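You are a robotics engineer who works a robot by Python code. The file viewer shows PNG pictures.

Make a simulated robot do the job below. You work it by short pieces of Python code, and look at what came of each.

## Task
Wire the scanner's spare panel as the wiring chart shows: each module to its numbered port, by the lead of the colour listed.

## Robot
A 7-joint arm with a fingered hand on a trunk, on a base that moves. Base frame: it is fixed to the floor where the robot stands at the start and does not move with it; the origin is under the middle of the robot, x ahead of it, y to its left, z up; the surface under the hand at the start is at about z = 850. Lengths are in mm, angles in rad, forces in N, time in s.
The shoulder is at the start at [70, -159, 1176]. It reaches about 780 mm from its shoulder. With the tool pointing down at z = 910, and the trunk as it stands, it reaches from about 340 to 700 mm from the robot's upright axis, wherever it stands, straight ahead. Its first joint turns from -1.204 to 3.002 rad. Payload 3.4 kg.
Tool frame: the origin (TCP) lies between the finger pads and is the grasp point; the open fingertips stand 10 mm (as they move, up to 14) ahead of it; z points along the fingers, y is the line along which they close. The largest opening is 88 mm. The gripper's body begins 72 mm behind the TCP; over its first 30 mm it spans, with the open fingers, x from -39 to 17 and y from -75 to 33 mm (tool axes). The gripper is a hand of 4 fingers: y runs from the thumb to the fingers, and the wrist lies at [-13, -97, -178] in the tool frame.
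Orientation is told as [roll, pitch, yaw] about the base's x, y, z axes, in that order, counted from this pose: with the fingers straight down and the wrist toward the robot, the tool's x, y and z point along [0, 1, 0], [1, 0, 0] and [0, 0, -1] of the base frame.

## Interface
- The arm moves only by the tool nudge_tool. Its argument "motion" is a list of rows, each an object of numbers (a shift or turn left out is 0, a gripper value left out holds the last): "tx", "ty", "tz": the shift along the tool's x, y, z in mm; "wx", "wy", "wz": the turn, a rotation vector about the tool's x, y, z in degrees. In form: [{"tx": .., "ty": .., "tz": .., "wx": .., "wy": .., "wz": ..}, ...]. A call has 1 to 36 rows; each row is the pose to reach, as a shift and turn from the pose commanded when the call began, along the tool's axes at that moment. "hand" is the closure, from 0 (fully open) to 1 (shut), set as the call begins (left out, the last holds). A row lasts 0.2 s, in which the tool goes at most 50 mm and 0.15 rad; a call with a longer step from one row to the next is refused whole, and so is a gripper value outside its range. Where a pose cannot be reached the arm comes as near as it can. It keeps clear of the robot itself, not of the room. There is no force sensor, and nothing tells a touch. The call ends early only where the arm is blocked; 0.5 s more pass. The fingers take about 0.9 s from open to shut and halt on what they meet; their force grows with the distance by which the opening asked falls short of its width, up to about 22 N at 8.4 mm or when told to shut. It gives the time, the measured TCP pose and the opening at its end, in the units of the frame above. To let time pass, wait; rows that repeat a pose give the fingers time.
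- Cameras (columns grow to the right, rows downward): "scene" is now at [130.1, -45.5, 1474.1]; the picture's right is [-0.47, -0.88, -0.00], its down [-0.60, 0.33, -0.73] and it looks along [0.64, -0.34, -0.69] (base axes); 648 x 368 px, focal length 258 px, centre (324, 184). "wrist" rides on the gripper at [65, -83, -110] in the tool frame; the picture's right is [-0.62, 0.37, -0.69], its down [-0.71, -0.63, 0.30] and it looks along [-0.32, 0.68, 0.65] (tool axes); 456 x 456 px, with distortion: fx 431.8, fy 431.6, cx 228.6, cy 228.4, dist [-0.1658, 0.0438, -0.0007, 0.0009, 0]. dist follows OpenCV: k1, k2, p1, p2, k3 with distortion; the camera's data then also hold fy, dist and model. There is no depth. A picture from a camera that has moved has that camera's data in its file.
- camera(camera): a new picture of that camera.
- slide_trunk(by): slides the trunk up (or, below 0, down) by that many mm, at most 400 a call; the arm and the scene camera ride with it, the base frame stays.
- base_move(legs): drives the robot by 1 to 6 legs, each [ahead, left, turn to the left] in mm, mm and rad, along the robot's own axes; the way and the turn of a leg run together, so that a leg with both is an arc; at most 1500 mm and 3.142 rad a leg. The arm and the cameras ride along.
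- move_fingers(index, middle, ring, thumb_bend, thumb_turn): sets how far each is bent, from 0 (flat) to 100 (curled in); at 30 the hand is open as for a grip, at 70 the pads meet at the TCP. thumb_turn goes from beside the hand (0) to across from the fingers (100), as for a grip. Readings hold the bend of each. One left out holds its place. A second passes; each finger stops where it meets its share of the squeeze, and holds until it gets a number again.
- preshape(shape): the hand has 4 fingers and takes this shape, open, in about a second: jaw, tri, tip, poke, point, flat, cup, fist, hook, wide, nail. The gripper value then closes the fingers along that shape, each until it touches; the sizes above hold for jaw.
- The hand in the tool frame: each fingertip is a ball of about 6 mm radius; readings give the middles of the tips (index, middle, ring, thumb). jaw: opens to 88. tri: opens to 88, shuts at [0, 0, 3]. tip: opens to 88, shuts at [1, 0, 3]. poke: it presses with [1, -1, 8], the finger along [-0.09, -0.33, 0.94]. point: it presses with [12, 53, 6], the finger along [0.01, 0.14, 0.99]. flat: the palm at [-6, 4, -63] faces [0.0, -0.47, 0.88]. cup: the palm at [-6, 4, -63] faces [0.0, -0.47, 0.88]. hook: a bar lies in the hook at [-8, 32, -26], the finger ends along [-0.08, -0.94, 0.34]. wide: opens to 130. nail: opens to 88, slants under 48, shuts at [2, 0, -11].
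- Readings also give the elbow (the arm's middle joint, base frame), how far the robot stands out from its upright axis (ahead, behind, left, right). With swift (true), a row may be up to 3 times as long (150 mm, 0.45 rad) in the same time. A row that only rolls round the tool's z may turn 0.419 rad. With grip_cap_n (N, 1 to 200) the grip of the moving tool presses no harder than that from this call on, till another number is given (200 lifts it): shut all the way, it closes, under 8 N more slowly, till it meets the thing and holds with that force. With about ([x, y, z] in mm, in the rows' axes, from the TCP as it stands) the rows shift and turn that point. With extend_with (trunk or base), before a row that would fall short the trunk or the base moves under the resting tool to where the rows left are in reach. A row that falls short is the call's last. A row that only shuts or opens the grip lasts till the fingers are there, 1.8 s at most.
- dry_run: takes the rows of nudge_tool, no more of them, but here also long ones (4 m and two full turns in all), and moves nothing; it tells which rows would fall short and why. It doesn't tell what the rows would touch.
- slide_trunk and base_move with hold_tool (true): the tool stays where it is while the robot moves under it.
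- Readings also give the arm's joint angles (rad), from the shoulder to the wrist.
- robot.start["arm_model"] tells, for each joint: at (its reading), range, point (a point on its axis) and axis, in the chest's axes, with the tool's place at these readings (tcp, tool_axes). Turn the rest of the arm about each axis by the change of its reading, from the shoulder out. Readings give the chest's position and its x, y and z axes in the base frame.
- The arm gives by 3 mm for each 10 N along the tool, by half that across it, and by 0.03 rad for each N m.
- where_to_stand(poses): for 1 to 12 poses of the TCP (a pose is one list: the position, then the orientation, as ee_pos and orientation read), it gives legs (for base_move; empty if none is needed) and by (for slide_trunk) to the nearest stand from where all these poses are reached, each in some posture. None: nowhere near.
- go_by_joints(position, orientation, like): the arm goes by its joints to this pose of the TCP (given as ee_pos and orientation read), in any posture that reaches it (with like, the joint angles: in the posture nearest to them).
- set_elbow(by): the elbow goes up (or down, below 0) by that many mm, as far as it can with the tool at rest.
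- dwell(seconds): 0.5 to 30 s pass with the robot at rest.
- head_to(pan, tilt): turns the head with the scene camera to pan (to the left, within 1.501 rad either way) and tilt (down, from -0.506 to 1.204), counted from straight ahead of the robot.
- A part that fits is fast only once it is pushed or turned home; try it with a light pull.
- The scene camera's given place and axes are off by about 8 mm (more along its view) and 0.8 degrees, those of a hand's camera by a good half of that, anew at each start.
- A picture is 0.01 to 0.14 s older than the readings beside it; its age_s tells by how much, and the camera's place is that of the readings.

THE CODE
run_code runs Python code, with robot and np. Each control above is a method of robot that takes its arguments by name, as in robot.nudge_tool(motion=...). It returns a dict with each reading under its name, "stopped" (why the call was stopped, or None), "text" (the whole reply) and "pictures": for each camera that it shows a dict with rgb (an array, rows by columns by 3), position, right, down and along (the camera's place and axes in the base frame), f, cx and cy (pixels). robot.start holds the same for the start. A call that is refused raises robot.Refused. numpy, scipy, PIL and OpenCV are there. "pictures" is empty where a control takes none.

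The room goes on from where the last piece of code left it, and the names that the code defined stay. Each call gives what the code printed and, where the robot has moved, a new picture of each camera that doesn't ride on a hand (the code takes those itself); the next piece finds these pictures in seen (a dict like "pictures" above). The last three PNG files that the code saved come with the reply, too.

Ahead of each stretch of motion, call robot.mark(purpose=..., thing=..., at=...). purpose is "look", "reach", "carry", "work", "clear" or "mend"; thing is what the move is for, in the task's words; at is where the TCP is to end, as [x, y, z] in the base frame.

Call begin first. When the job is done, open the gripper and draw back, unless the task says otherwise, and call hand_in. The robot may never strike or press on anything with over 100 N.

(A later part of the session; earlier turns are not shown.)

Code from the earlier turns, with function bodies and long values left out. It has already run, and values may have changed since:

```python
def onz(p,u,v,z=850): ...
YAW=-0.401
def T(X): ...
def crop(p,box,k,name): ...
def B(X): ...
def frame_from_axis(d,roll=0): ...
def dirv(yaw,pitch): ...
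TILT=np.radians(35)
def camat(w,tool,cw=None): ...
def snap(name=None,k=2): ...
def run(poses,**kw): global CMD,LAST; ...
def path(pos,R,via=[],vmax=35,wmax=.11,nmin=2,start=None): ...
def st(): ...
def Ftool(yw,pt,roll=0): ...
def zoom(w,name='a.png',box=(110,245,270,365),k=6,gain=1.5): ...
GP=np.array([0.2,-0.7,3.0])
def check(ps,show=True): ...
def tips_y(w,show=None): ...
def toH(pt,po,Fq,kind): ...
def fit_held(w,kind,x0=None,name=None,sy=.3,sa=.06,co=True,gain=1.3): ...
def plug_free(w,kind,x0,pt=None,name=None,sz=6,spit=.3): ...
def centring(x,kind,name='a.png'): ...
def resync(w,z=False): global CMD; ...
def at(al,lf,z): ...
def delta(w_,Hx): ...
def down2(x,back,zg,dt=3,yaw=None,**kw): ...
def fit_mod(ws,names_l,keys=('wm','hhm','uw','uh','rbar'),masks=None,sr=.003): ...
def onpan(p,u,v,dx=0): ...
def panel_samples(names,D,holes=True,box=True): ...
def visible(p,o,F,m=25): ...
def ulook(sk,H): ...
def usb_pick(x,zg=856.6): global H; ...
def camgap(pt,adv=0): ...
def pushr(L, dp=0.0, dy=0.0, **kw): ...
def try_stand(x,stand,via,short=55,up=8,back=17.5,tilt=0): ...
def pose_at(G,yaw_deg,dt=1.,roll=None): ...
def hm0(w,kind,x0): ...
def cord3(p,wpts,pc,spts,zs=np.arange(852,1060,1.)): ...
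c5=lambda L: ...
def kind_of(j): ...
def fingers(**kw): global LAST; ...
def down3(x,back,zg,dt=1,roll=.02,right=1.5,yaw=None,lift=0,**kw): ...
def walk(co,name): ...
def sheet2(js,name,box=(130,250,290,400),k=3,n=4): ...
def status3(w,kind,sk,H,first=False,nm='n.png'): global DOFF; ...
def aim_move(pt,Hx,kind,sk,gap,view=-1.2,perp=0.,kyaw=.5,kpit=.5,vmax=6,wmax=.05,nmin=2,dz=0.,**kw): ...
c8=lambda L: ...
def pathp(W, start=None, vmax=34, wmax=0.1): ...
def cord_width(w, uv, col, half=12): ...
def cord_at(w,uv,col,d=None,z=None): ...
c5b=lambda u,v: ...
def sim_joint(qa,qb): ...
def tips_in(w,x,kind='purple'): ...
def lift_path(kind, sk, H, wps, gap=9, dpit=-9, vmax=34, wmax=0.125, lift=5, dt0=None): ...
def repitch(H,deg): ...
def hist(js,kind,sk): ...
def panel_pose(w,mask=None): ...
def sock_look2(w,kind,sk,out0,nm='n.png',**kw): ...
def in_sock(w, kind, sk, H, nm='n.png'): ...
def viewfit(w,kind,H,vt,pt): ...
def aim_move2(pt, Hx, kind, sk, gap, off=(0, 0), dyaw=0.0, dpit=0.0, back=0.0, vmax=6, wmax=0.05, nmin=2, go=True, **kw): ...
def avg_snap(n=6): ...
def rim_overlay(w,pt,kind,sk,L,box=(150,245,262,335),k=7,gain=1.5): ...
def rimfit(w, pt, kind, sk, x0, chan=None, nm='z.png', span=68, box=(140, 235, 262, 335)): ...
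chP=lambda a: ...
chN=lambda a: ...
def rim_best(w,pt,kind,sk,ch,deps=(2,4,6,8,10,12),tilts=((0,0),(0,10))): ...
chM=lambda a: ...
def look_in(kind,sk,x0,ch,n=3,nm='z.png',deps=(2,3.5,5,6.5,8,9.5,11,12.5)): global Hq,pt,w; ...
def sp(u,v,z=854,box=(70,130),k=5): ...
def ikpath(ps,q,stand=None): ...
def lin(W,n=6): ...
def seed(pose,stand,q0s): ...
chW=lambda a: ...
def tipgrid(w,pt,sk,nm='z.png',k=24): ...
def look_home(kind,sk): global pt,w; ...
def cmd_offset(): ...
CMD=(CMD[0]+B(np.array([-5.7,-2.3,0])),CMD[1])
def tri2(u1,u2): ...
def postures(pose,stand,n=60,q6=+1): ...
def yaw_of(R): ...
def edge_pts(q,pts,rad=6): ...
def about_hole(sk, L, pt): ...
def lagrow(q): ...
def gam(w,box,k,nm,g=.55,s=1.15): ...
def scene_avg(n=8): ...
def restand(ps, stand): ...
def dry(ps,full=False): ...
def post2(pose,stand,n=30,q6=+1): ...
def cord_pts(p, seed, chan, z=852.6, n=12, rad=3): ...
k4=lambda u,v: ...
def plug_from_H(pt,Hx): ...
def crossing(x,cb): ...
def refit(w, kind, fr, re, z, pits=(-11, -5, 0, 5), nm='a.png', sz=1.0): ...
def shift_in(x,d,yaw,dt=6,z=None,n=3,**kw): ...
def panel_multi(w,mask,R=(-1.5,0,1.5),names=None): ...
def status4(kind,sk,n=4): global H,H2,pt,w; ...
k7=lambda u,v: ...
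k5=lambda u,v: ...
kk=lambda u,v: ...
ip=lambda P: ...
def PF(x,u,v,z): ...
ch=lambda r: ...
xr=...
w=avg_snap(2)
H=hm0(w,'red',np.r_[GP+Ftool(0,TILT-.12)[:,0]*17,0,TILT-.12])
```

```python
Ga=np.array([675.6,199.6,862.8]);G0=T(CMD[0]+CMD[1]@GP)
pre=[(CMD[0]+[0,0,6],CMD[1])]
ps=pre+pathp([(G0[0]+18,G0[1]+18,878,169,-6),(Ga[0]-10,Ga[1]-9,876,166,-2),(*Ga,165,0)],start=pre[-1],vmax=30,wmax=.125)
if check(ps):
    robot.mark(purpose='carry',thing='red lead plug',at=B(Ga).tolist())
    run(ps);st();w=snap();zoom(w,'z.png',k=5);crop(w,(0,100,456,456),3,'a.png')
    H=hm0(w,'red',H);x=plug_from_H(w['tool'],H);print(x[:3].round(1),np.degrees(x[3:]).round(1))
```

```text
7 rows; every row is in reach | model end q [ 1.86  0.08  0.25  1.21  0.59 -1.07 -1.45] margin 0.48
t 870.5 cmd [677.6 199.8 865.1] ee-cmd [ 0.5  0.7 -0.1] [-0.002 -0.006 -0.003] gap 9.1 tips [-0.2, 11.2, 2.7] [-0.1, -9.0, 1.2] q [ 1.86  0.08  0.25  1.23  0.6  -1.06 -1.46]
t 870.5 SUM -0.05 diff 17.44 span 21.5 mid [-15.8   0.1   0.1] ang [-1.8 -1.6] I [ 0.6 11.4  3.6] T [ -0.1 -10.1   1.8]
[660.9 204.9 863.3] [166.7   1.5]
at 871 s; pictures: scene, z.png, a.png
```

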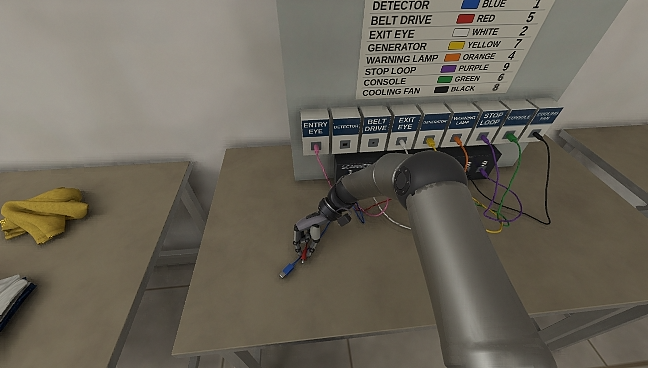

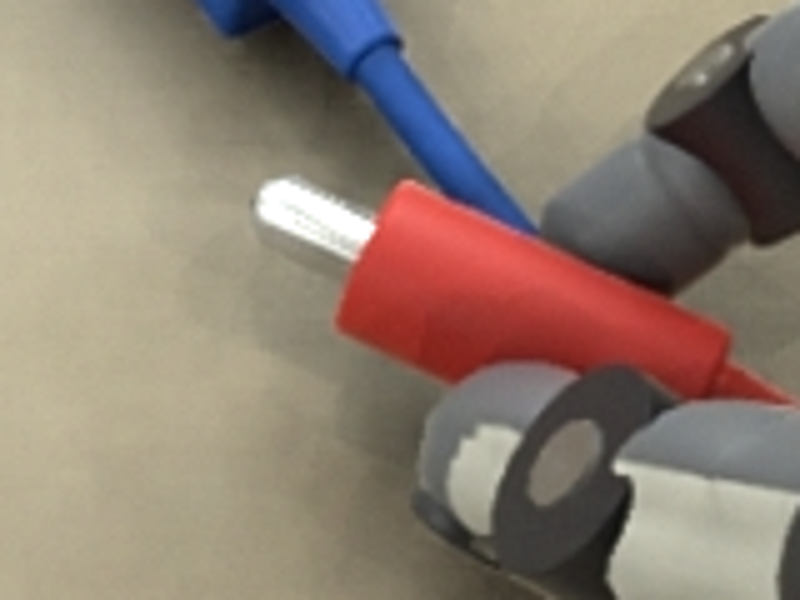

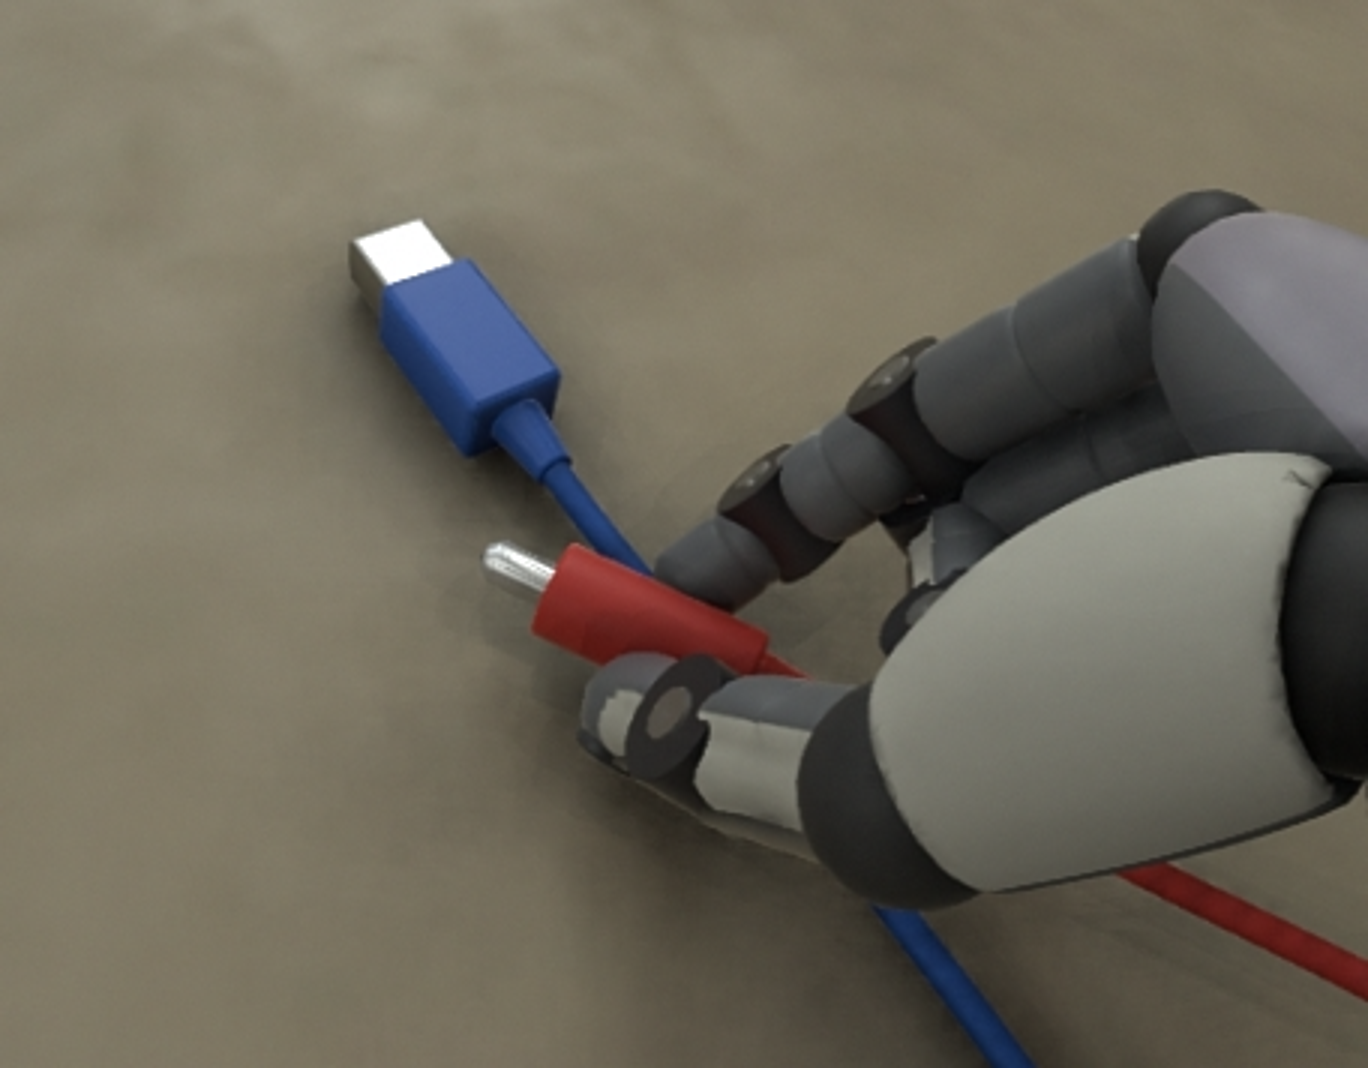

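```python
pw=camat(w,w['tool']);pw['rgb']=w['rgb']
cb=np.r_[cord_pts(pw,[(191,264),(203,280)],ch,z=855.5,n=3,rad=10),cord_pts(pw,[(303,409),(325,440)],ch,z=854,n=3,rad=10)];print(cb.round(1));s=crossing(x,cb)
cb=cord_pts(pw,[(191,264),(203,280)],ch,z=855.5,n=4,rad=10);crossing(x,cb)
```

```text
[[660.9 224.9 855.5]
 [664.  221.8 855.5]
 [667.1 218.8 855.5]
 [710.  175.6 854. ]
 [714.4 171.  854. ]
 [718.6 166.4 854. ]]
cord crosses at back 26.6, angle 32
cord crosses at back 27.5, angle 31
at 871 s; pictures: none, as the robot has not moved
```

```python
G0=T(CMD[0]+CMD[1]@GP)
run([pose_at(G0+[1.8,1.8,1.5],167,0,.02),pose_at(G0+[3.8,3.8,1],169,0,.02),pose_at(G0+[3.8,3.8,-2.2],169,0,.02)])
w=snap();H=hm0(w,'red',H);x=plug_from_H(w['tool'],H);print(x[:3].round(1),np.degrees(x[3:]).round(1));zoom(w,'z.png',k=5);crop(w,(0,100,456,456),3,'a.png')
```

```text
t 871.8 SUM 0.03 diff 17.44 span 21.5 mid [-15.9   0.2   0.4] ang [-1.6 -1.1] I [ 0.6 11.4  3.6] T [ -0.1 -10.1   1.8]
[664.6 207.8 861.3] [170.5   1.1]
at 872 s; pictures: scene, z.png, a.png
```

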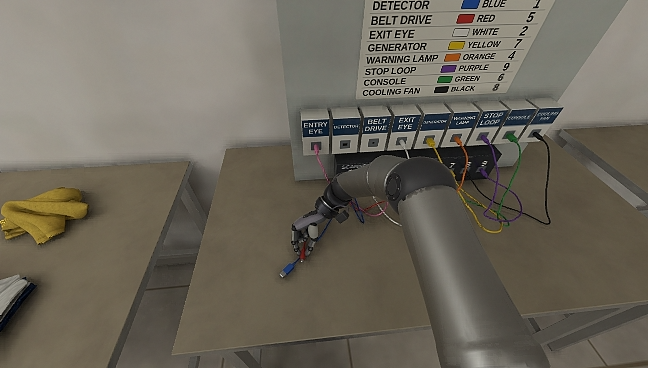

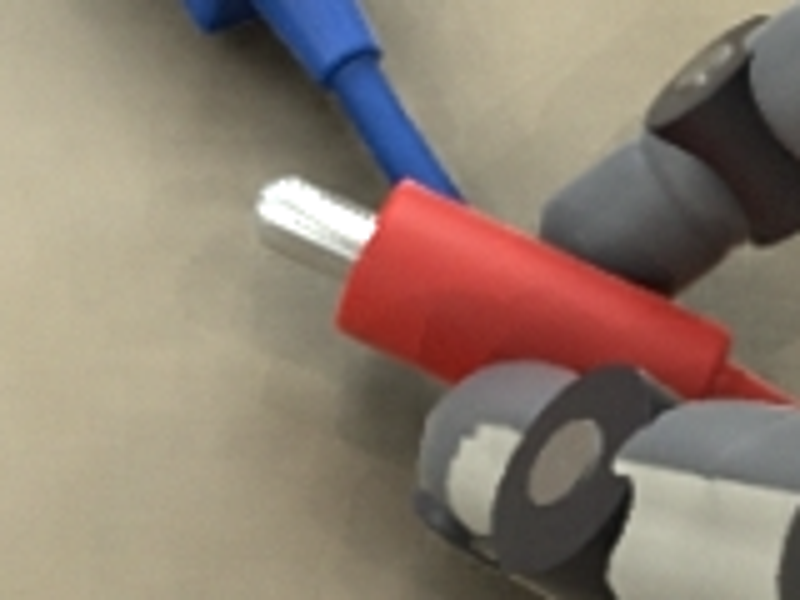

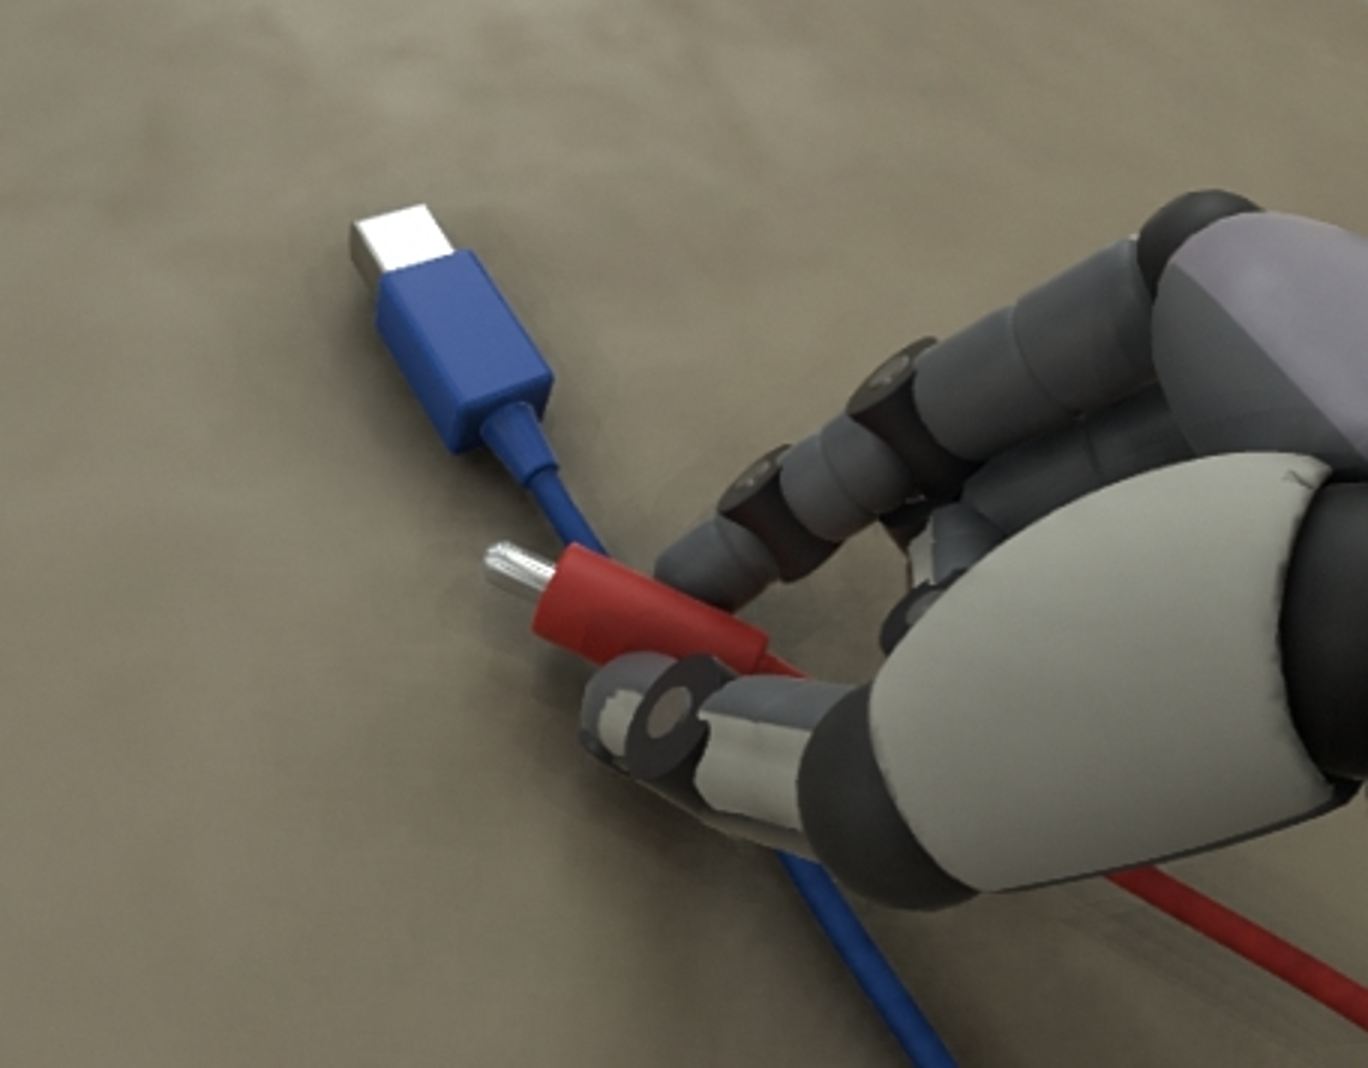

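```python
robot.mark(purpose='reach',thing='red lead plug (lower grip)',at=CMD[0].tolist())
G0=T(CMD[0]+CMD[1]@GP);print(G0)
run([CMD,pose_at(G0+[.3,0,-.3],169.5,3,.02),pose_at(G0+[.6,0,-.9],170,6,.02)],hand=0.82);st();w=avg_snap(2);w=avg_snap(3);crop(w,(130,230,290,360),7,'z.png')
```

```text
[679.4 203.4 860.6]
t 873.6 cmd [682.2 203.8 861.8] ee-cmd [ 0.9 -1.2 -0.1] [-0.006  0.002 -0.001] gap 16.2 tips [-0.3, 14.5, 3.6] [-0.2, -14.5, 1.7] q [ 1.72  0.02  0.25  0.96  0.56 -1.29 -1.36]
at 874 s; pictures: scene, z.png
```

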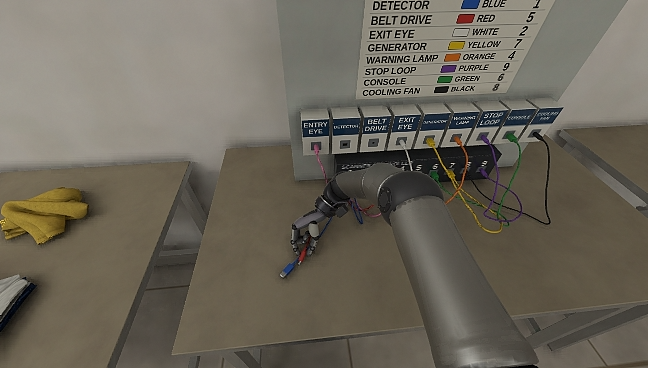

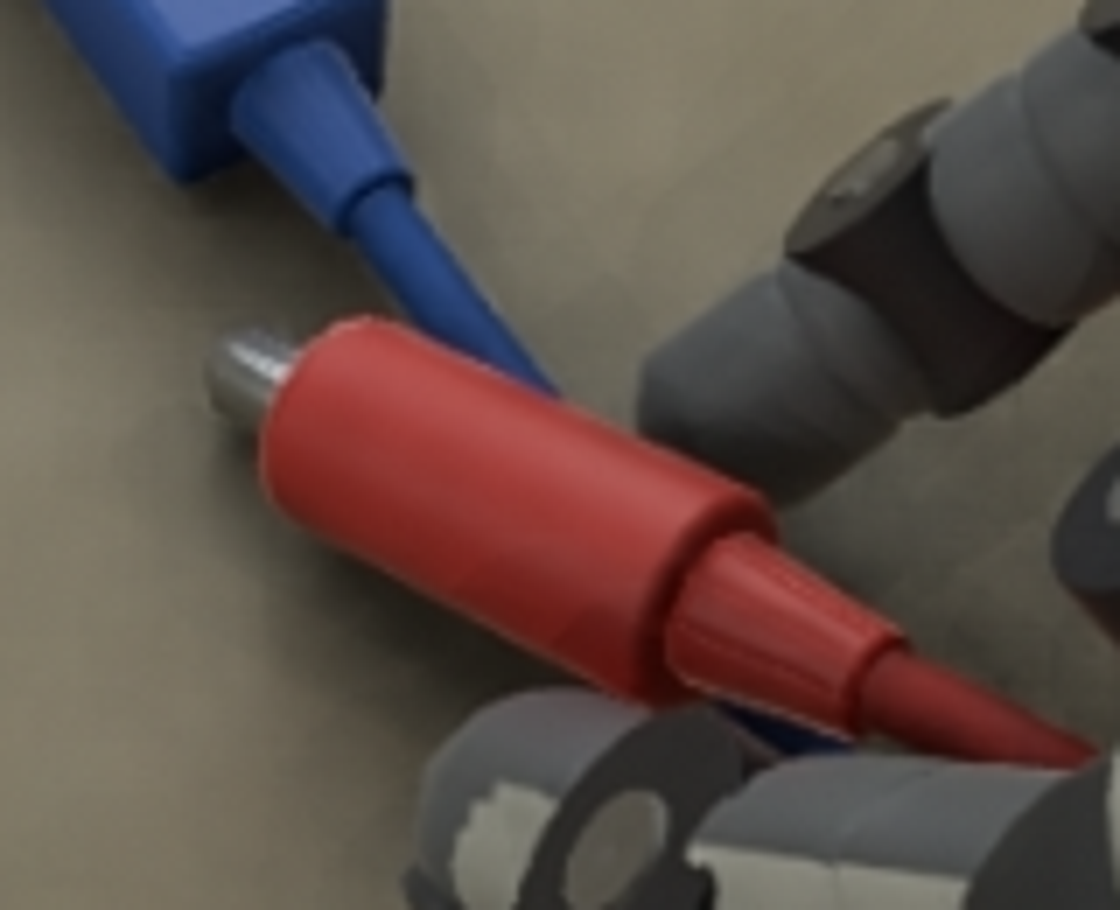

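```python
pw=camat(w,w['tool']);res=[]
for pit in (-12,-18,-24,-30):
    a_=T(onz(pw,130+330/7,230+415/7,856.6));b_=T(onz(pw,130+708/7,230+598/7,856.6-26*np.sin(np.radians(pit))));yw=np.arctan2(*(a_-b_)[1::-1]);yw+=2*np.pi*(yw<-1.3)
    print(pit,'len',np.linalg.norm(a_-b_).round(1),end=' ');res.append(plug_free(w,'red',np.r_[a_,yw,np.radians(pit)],sz=.5))
x=min(res,key=lambda r:r[1])[0];x,_=plug_free(w,'red',x,sz=.5,name='a.png');tips_in(w,x)
sp_=scene_avg(6);gam(sp_,(265,195,385,295),10,'s.png',g=.8,s=1.3)
```

```text
-12 len 24.6 plug [662.2 211.6 857.3] yaw,pitch [148.2 -23.5] sd [0.1 0.3 0.4] [1.2 1.6] n 46 med 0.24
-18 len 26.0 plug [662.2 211.6 857.3] yaw,pitch [147.9 -23.9] sd [0.1 0.3 0.4] [1.3 1.7] n 43 med 0.21
-24 len 27.6 plug [662.2 211.6 857.3] yaw,pitch [147.7 -24.1] sd [0.1 0.3 0.4] [1.4 1.8] n 43 med 0.22
-30 len 29.3 plug [662.4 211.6 857.3] yaw,pitch [145.8 -26.7] sd [0.1 0.3 0.4] [1.3 1.7] n 44 med 0.21
plug [662.3 211.2 857.9] yaw,pitch [148.8 -23.1] sd [0.1 0.3 0.4] [1.2 1.6] n 48 med 0.24
I [-13.5 -15.5  -4.4] T [-25.3  10.4  -7.9] uI 10.26 uT -13.06 SUM -2.80 tips z 859.2 860.6
at 874 s; pictures: a.png, s.png
```

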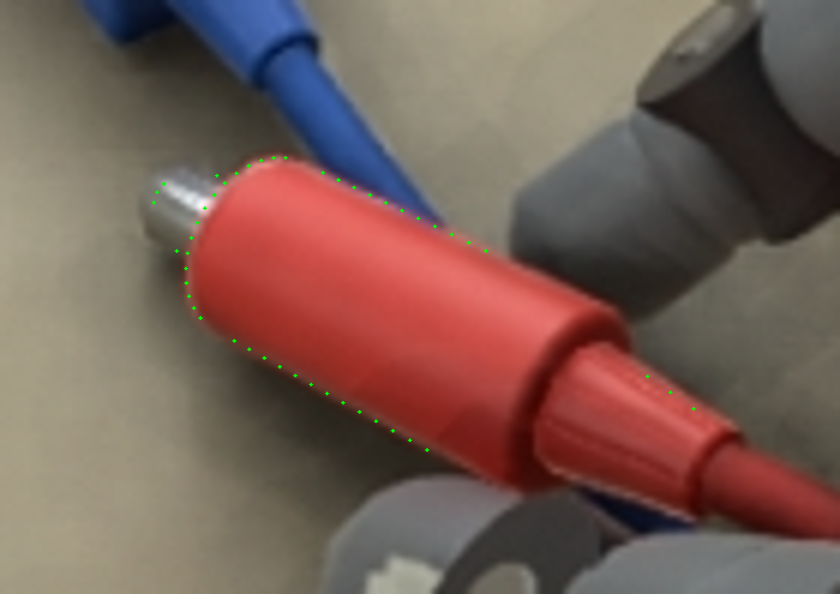

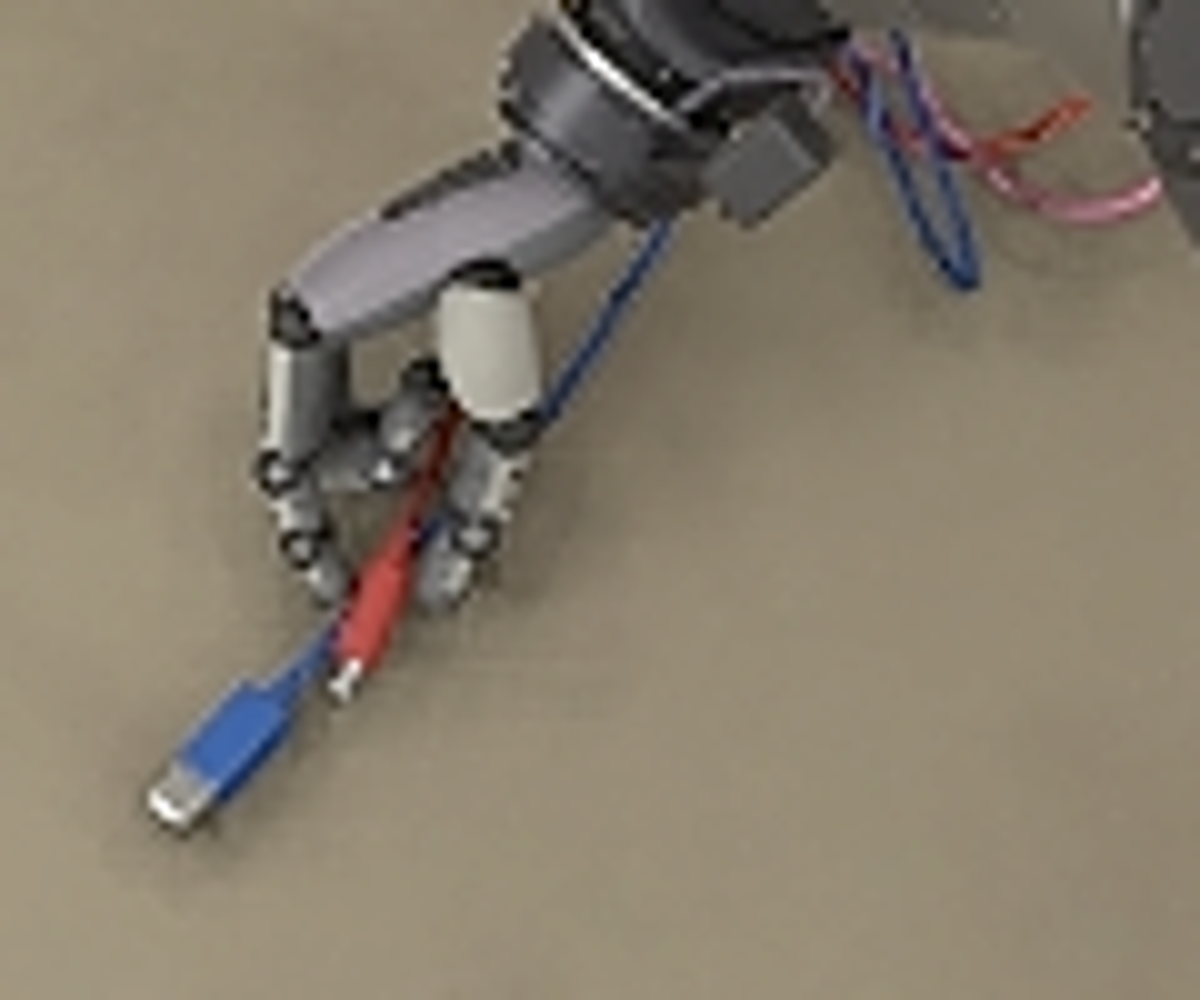

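```python
def mid_now(w):
    a,b=tips_y(w);return T(w['tool'][0]+w['tool'][1]@(a+b)/2)
def to_mid(w,x,e,yaw,dt,n=3,**kw):
    G0=T(CMD[0]+CMD[1]@GP);G1=G0+x[:3]+frame_from_axis(dirv(x[3],x[4]))@np.array(e,float)-mid_now(w);print('shift',(G1-G0).round(1))
    p1,R1=pose_at(G1,yaw,dt,.02);ps=path(p1,R1,vmax=6,wmax=.085,nmin=n)
    if check(ps,False):run(ps,**kw)
x[3]=np.radians(150);x[4]=np.radians(-22);x[2]=857.3
to_mid(w,x,(-17,-2.2,-1.2),156,-12);st();w=avg_snap(2);w=avg_snap(3);crop(w,(130,230,290,360),7,'z.png')
x,_=plug_free(w,'red',x,sz=.5,name='a.png');tips_in(w,x)
```

```text
shift [-3.5  2.1  2.7]
t 875.5 cmd [678.  205.7 865. ] ee-cmd [0.5 0.3 1.6] [-0.001 -0.001 -0.001] gap 16.2 tips [-0.4, 12.8, 3.1] [-0.2, -14.5, 1.7] q [ 2.01  0.14  0.31  1.54  0.67 -0.65 -1.56]
plug [661.3 213.1 857.8] yaw,pitch [134.7 -38.9] sd [0.1 0.2 0.4] [1.1 1.1] n 42 med 0.27
I [-11.2 -18.9  -3. ] T [-21.8   7.3  -9.1] uI 12.28 uT -11.49 SUM 0.79 tips z 862.4 864.4
at 875 s; pictures: scene, z.png, a.png
```

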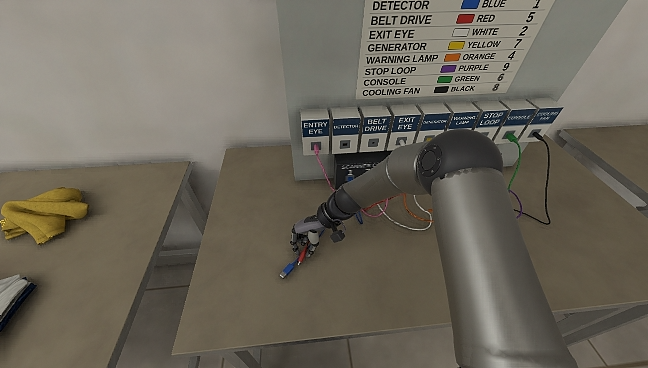

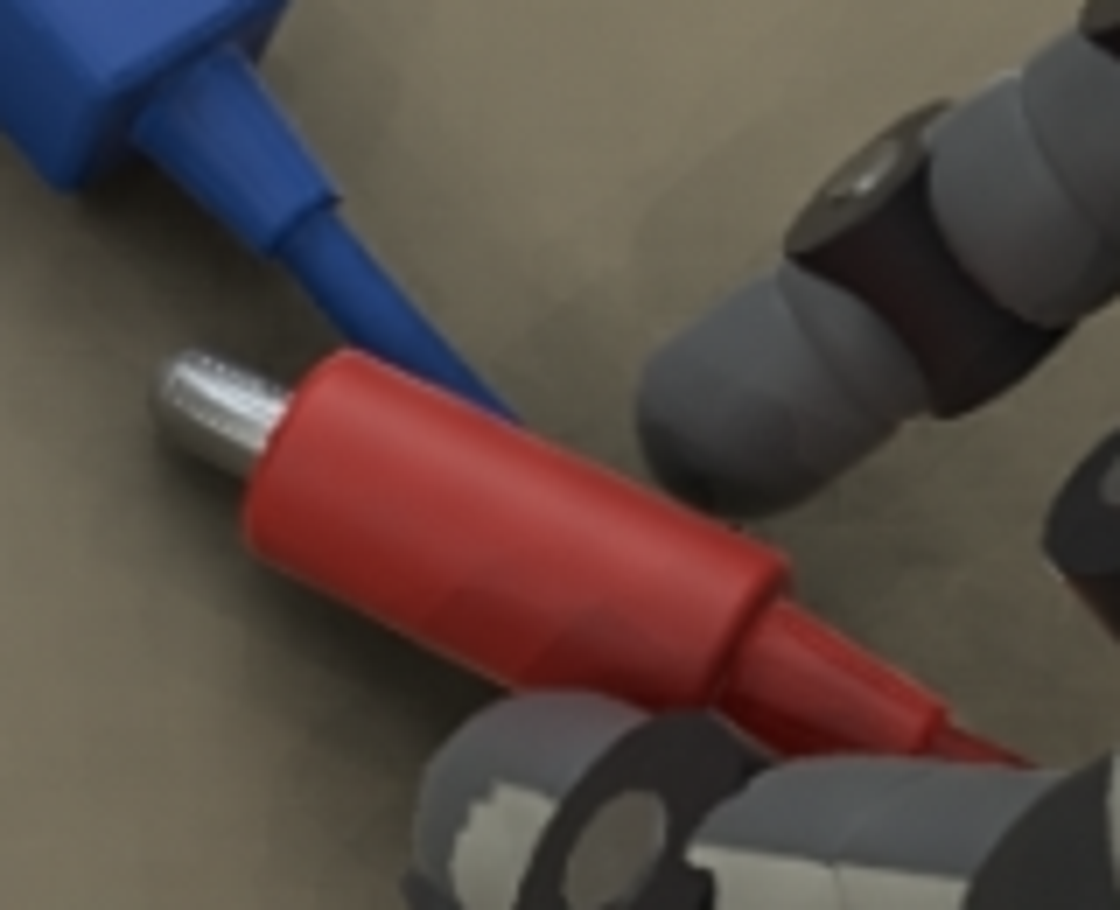

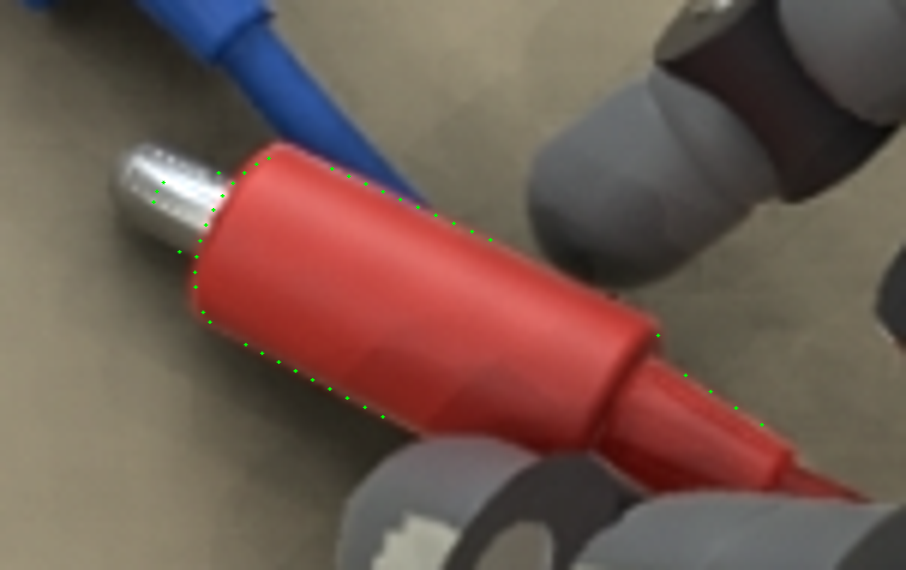

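```python
pw=camat(w,w['tool']);res=[]
wr=dict(w);rr=w['rgb'].astype(float);g_=np.clip(128+(rr[...,0]-rr[...,1])*1.2,0,255);wr['rgb']=np.repeat(g_[...,None],3,2).astype(np.uint8)
for k_ in [k for k in wr if k not in('r','cmd','tool','rgb','f','fy','cx','cy','dist','position','right','down','along','model','age_s')]:print('drop',k_);wr.pop(k_)
for pit in (-10,-16,-22,-28):
    a_=T(onz(pw,130+296/7,230+442/7,857));b_=T(onz(pw,130+742/7,230+648/7,857-26*np.sin(np.radians(pit))));yw=np.arctan2(*(a_-b_)[1::-1]);yw+=2*np.pi*(yw<-1.3)
    print(pit,'len',np.linalg.norm(a_-b_).round(1),'yaw',np.degrees(yw).round(),end=' ');res.append(plug_free(wr,'red',np.r_[a_,yw,np.radians(pit)],sz=.7))
x=min(res,key=lambda r:r[1])[0];x,_=plug_free(wr,'red',x,sz=.7,name='a.png');tips_in(w,x)
```

```text
drop g
drop gx
drop gy
drop tens
-10 len 25.5 yaw 159.0 plug [660.  213.9 857.5] yaw,pitch [147.6 -23.2] sd [0.2 0.3 0.5] [1.1 1.5] n 43 med 0.15
-16 len 25.6 yaw 155.0 plug [660.1 213.9 857.5] yaw,pitch [147.3 -23.5] sd [0.2 0.3 0.5] [1.2 1.5] n 42 med 0.13
-22 len 26.0 yaw 151.0 plug [660.1 214.  857.3] yaw,pitch [147.3 -23.5] sd [0.2 0.3 0.5] [1.2 1.5] n 43 med 0.14
-28 len 26.7 yaw 147.0 plug [660.1 214.  857.3] yaw,pitch [147.2 -23.5] sd [0.2 0.3 0.5] [1.2 1.5] n 43 med 0.14
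plug [660.  213.7 857.8] yaw,pitch [147.2 -23.5] sd [0.2 0.3 0.5] [1.2 1.5] n 41 med 0.13
I [-16.4 -16.3  -2.1] T [-22.8  11.9  -2.7] uI 12.38 uT -11.38 SUM 1.00 tips z 862.4 864.4
at 875 s; pictures: a.png
```

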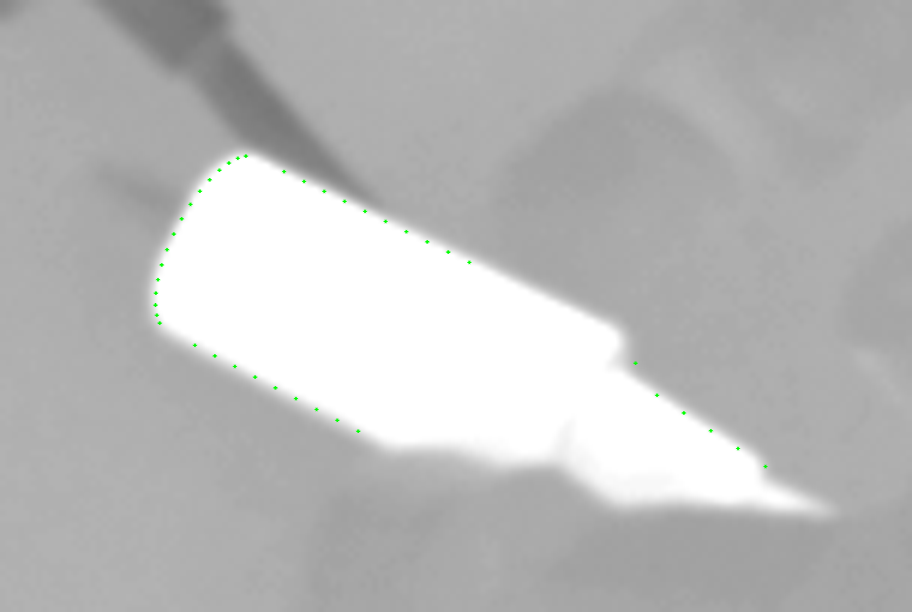

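```python
def redchan(w):
    wr={k:w[k] for k in w if k not in('g','gx','gy','tens')};rr=w['rgb'].astype(float);g_=np.clip(60+(rr[...,0]-rr[...,1])*1.4,0,255);wr['rgb']=np.repeat(g_[...,None],3,2).astype(np.uint8);return wr
to_mid(w,x,(-16.3,-2.2,-.4),152.5,-12,n=2);st();w=avg_snap(2);w=avg_snap(3);crop(w,(130,230,290,360),7,'z.png')
x,_=plug_free(redchan(w),'red',x,sz=.7,name='a.png');tips_in(w,x)
```

```text
shift [-3.2  2.1  0.5]
t 876.4 cmd [674.8 207.6 865.5] ee-cmd [0.6 0.8 1.9] [-0.002  0.001 -0.002] gap 16.2 tips [-0.4, 12.8, 3.1] [-0.2, -14.5, 1.7] q [ 2.03  0.17  0.32  1.6   0.7  -0.58 -1.56]
plug [658.9 213.9 857.1] yaw,pitch [154.3 -14.5] sd [0.2 0.3 0.5] [0.7 1. ] n 43 med 0.15
I [-16.8 -15.3   1.8] T [-18.1  13.6   3.5] uI 14.08 uT -9.92 SUM 4.16 tips z 863.0 865.0
at 876 s; pictures: scene, z.png, a.png
```

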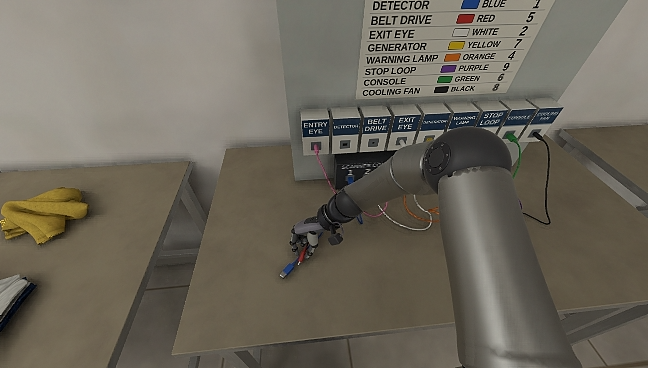

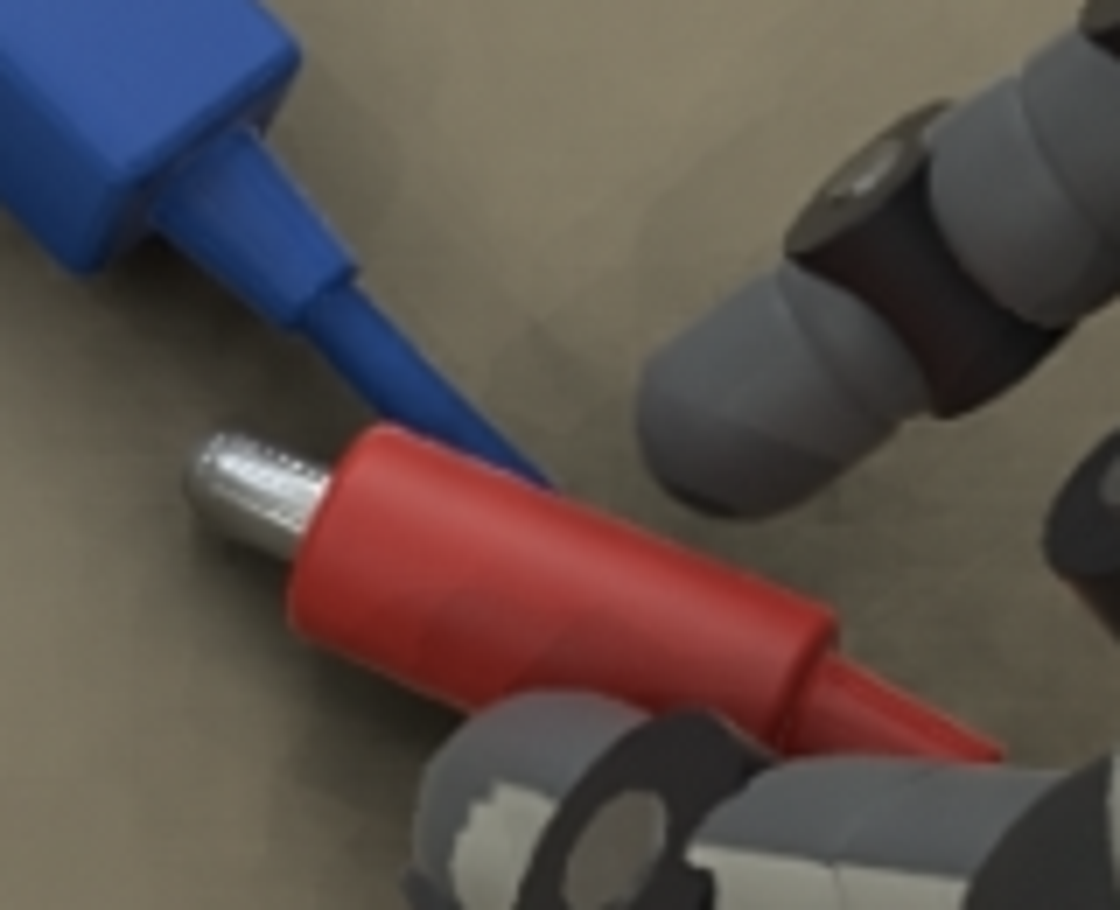

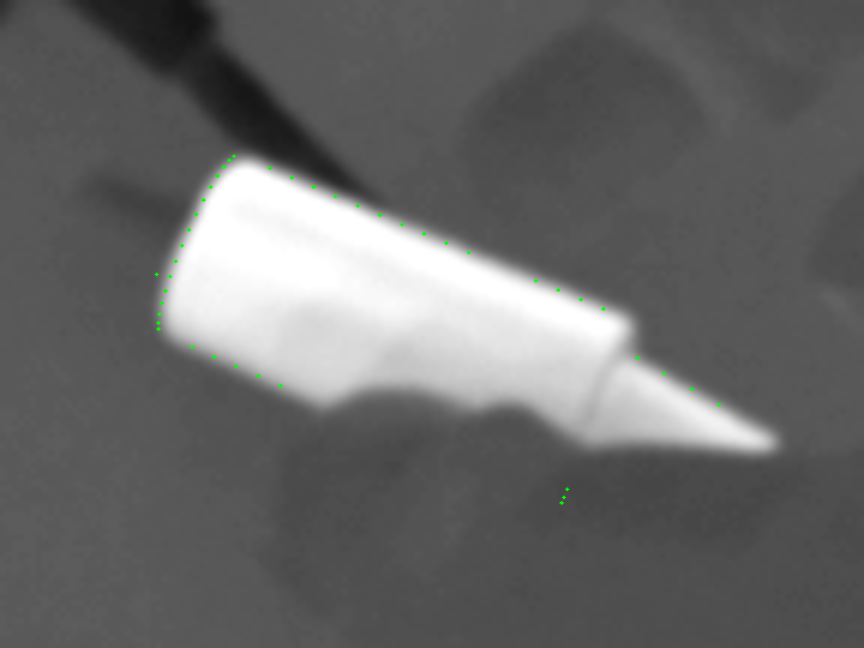

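```python
run([CMD]*2,hand=0.945);st()
w=avg_snap(3);H=hm0(w,'red',toH(w['tool'],B(x[:3]),frame_from_axis(dirv(YAW+x[3],np.radians(-19))),'red'));fit_held(w,'red',H,name='a.png',co=False);H_=hm0(redchan(w),'red',H);crop(w,(130,230,290,360),7,'z.png')
```

```text
t 877.9 cmd [674.8 207.6 865.5] ee-cmd [0.8 0.8 2. ] [-0.002  0.001 -0.002] gap 9.7 tips [1.1, 7.8, 3.0] [0.0, -10.6, 2.2] q [ 2.03  0.17  0.32  1.6   0.7  -0.58 -1.56]
t 877.9 SUM 3.22 diff 16.92 span 20.5 mid [-17.   0.   3.] ang [-3.2  3.9] I [0.8 8.8 3.7] T [ -0.3 -11.7   1.6]
held [11.61 -2.36 15.59] yaw,pitch(,roll) [-2.8  3.7] mid in plug [-17.  -0.   3.] span 20.5 n 41 med 0.24
t 877.9 SUM 3.37 diff 17.72 span 21.4 mid [-17.2   0.1   3.3] ang [-3.   4.4] I [0.7 9.4 3.6] T [ -0.4 -12.1   1.6]
at 878 s; pictures: scene, a.png, z.png
```

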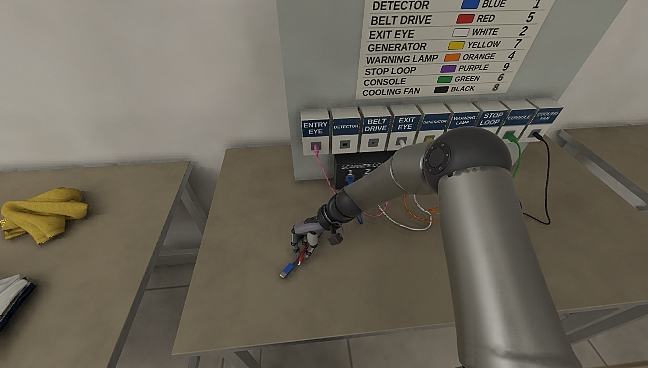

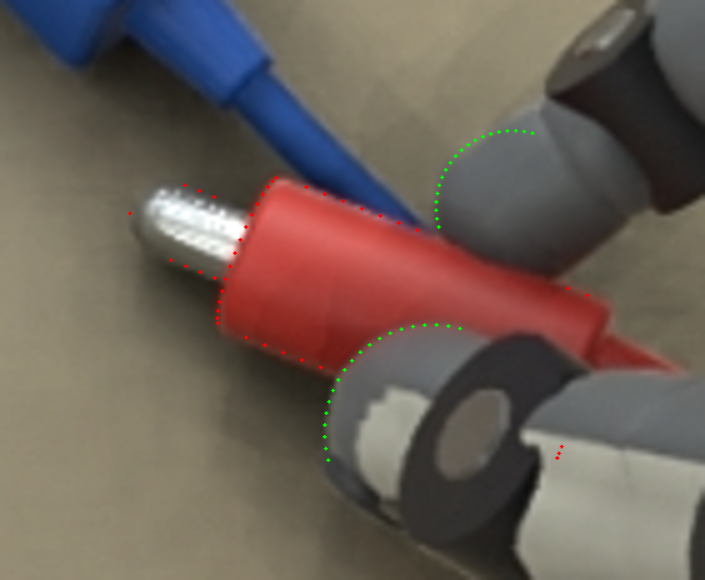

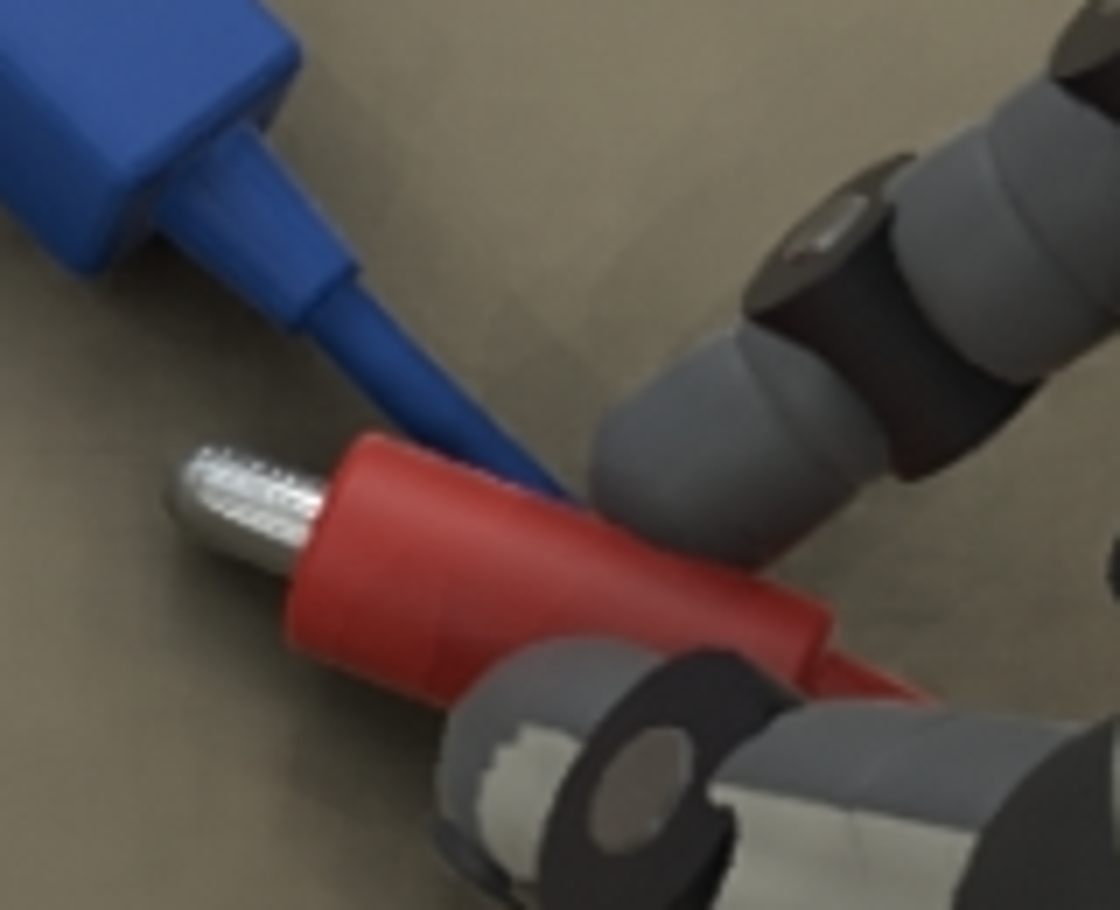

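```python
G0=T(CMD[0]+CMD[1]@GP);Fq=frame_from_axis(dirv(np.radians(155),np.radians(-15)));d=Fq@[0,.7,-3.3]
run([CMD,pose_at(G0+d*.5,154,-10,.02),pose_at(G0+d,155,-8,.02)],hand=0.82);st()
w=avg_snap(2);w=avg_snap(3);crop(w,(130,230,290,360),7,'z.png')
x,_=plug_free(redchan(w),'red',x,sz=.7,name='a.png');tips_in(w,x)
```

```text
t 879.7 cmd [675.4 206.6 862.2] ee-cmd [-0.7 -0.3  0.5] [-0.003 -0.002  0.002] gap 18.2 tips [-0.4, 14.0, 3.5] [0.0, -14.2, 2.1] q [ 1.99  0.13  0.29  1.51  0.69 -0.72 -1.53]
plug [659.5 212.2 857.4] yaw,pitch [150.8 -20.4] sd [0.2 0.3 0.5] [1.1 1.4] n 38 med 0.12
I [-13.  -16.9  -2.9] T [-17.5  12.9  -2.5] uI 12.58 uT -12.18 SUM 0.40 tips z 859.2 861.2
at 880 s; pictures: scene, z.png, a.png
```

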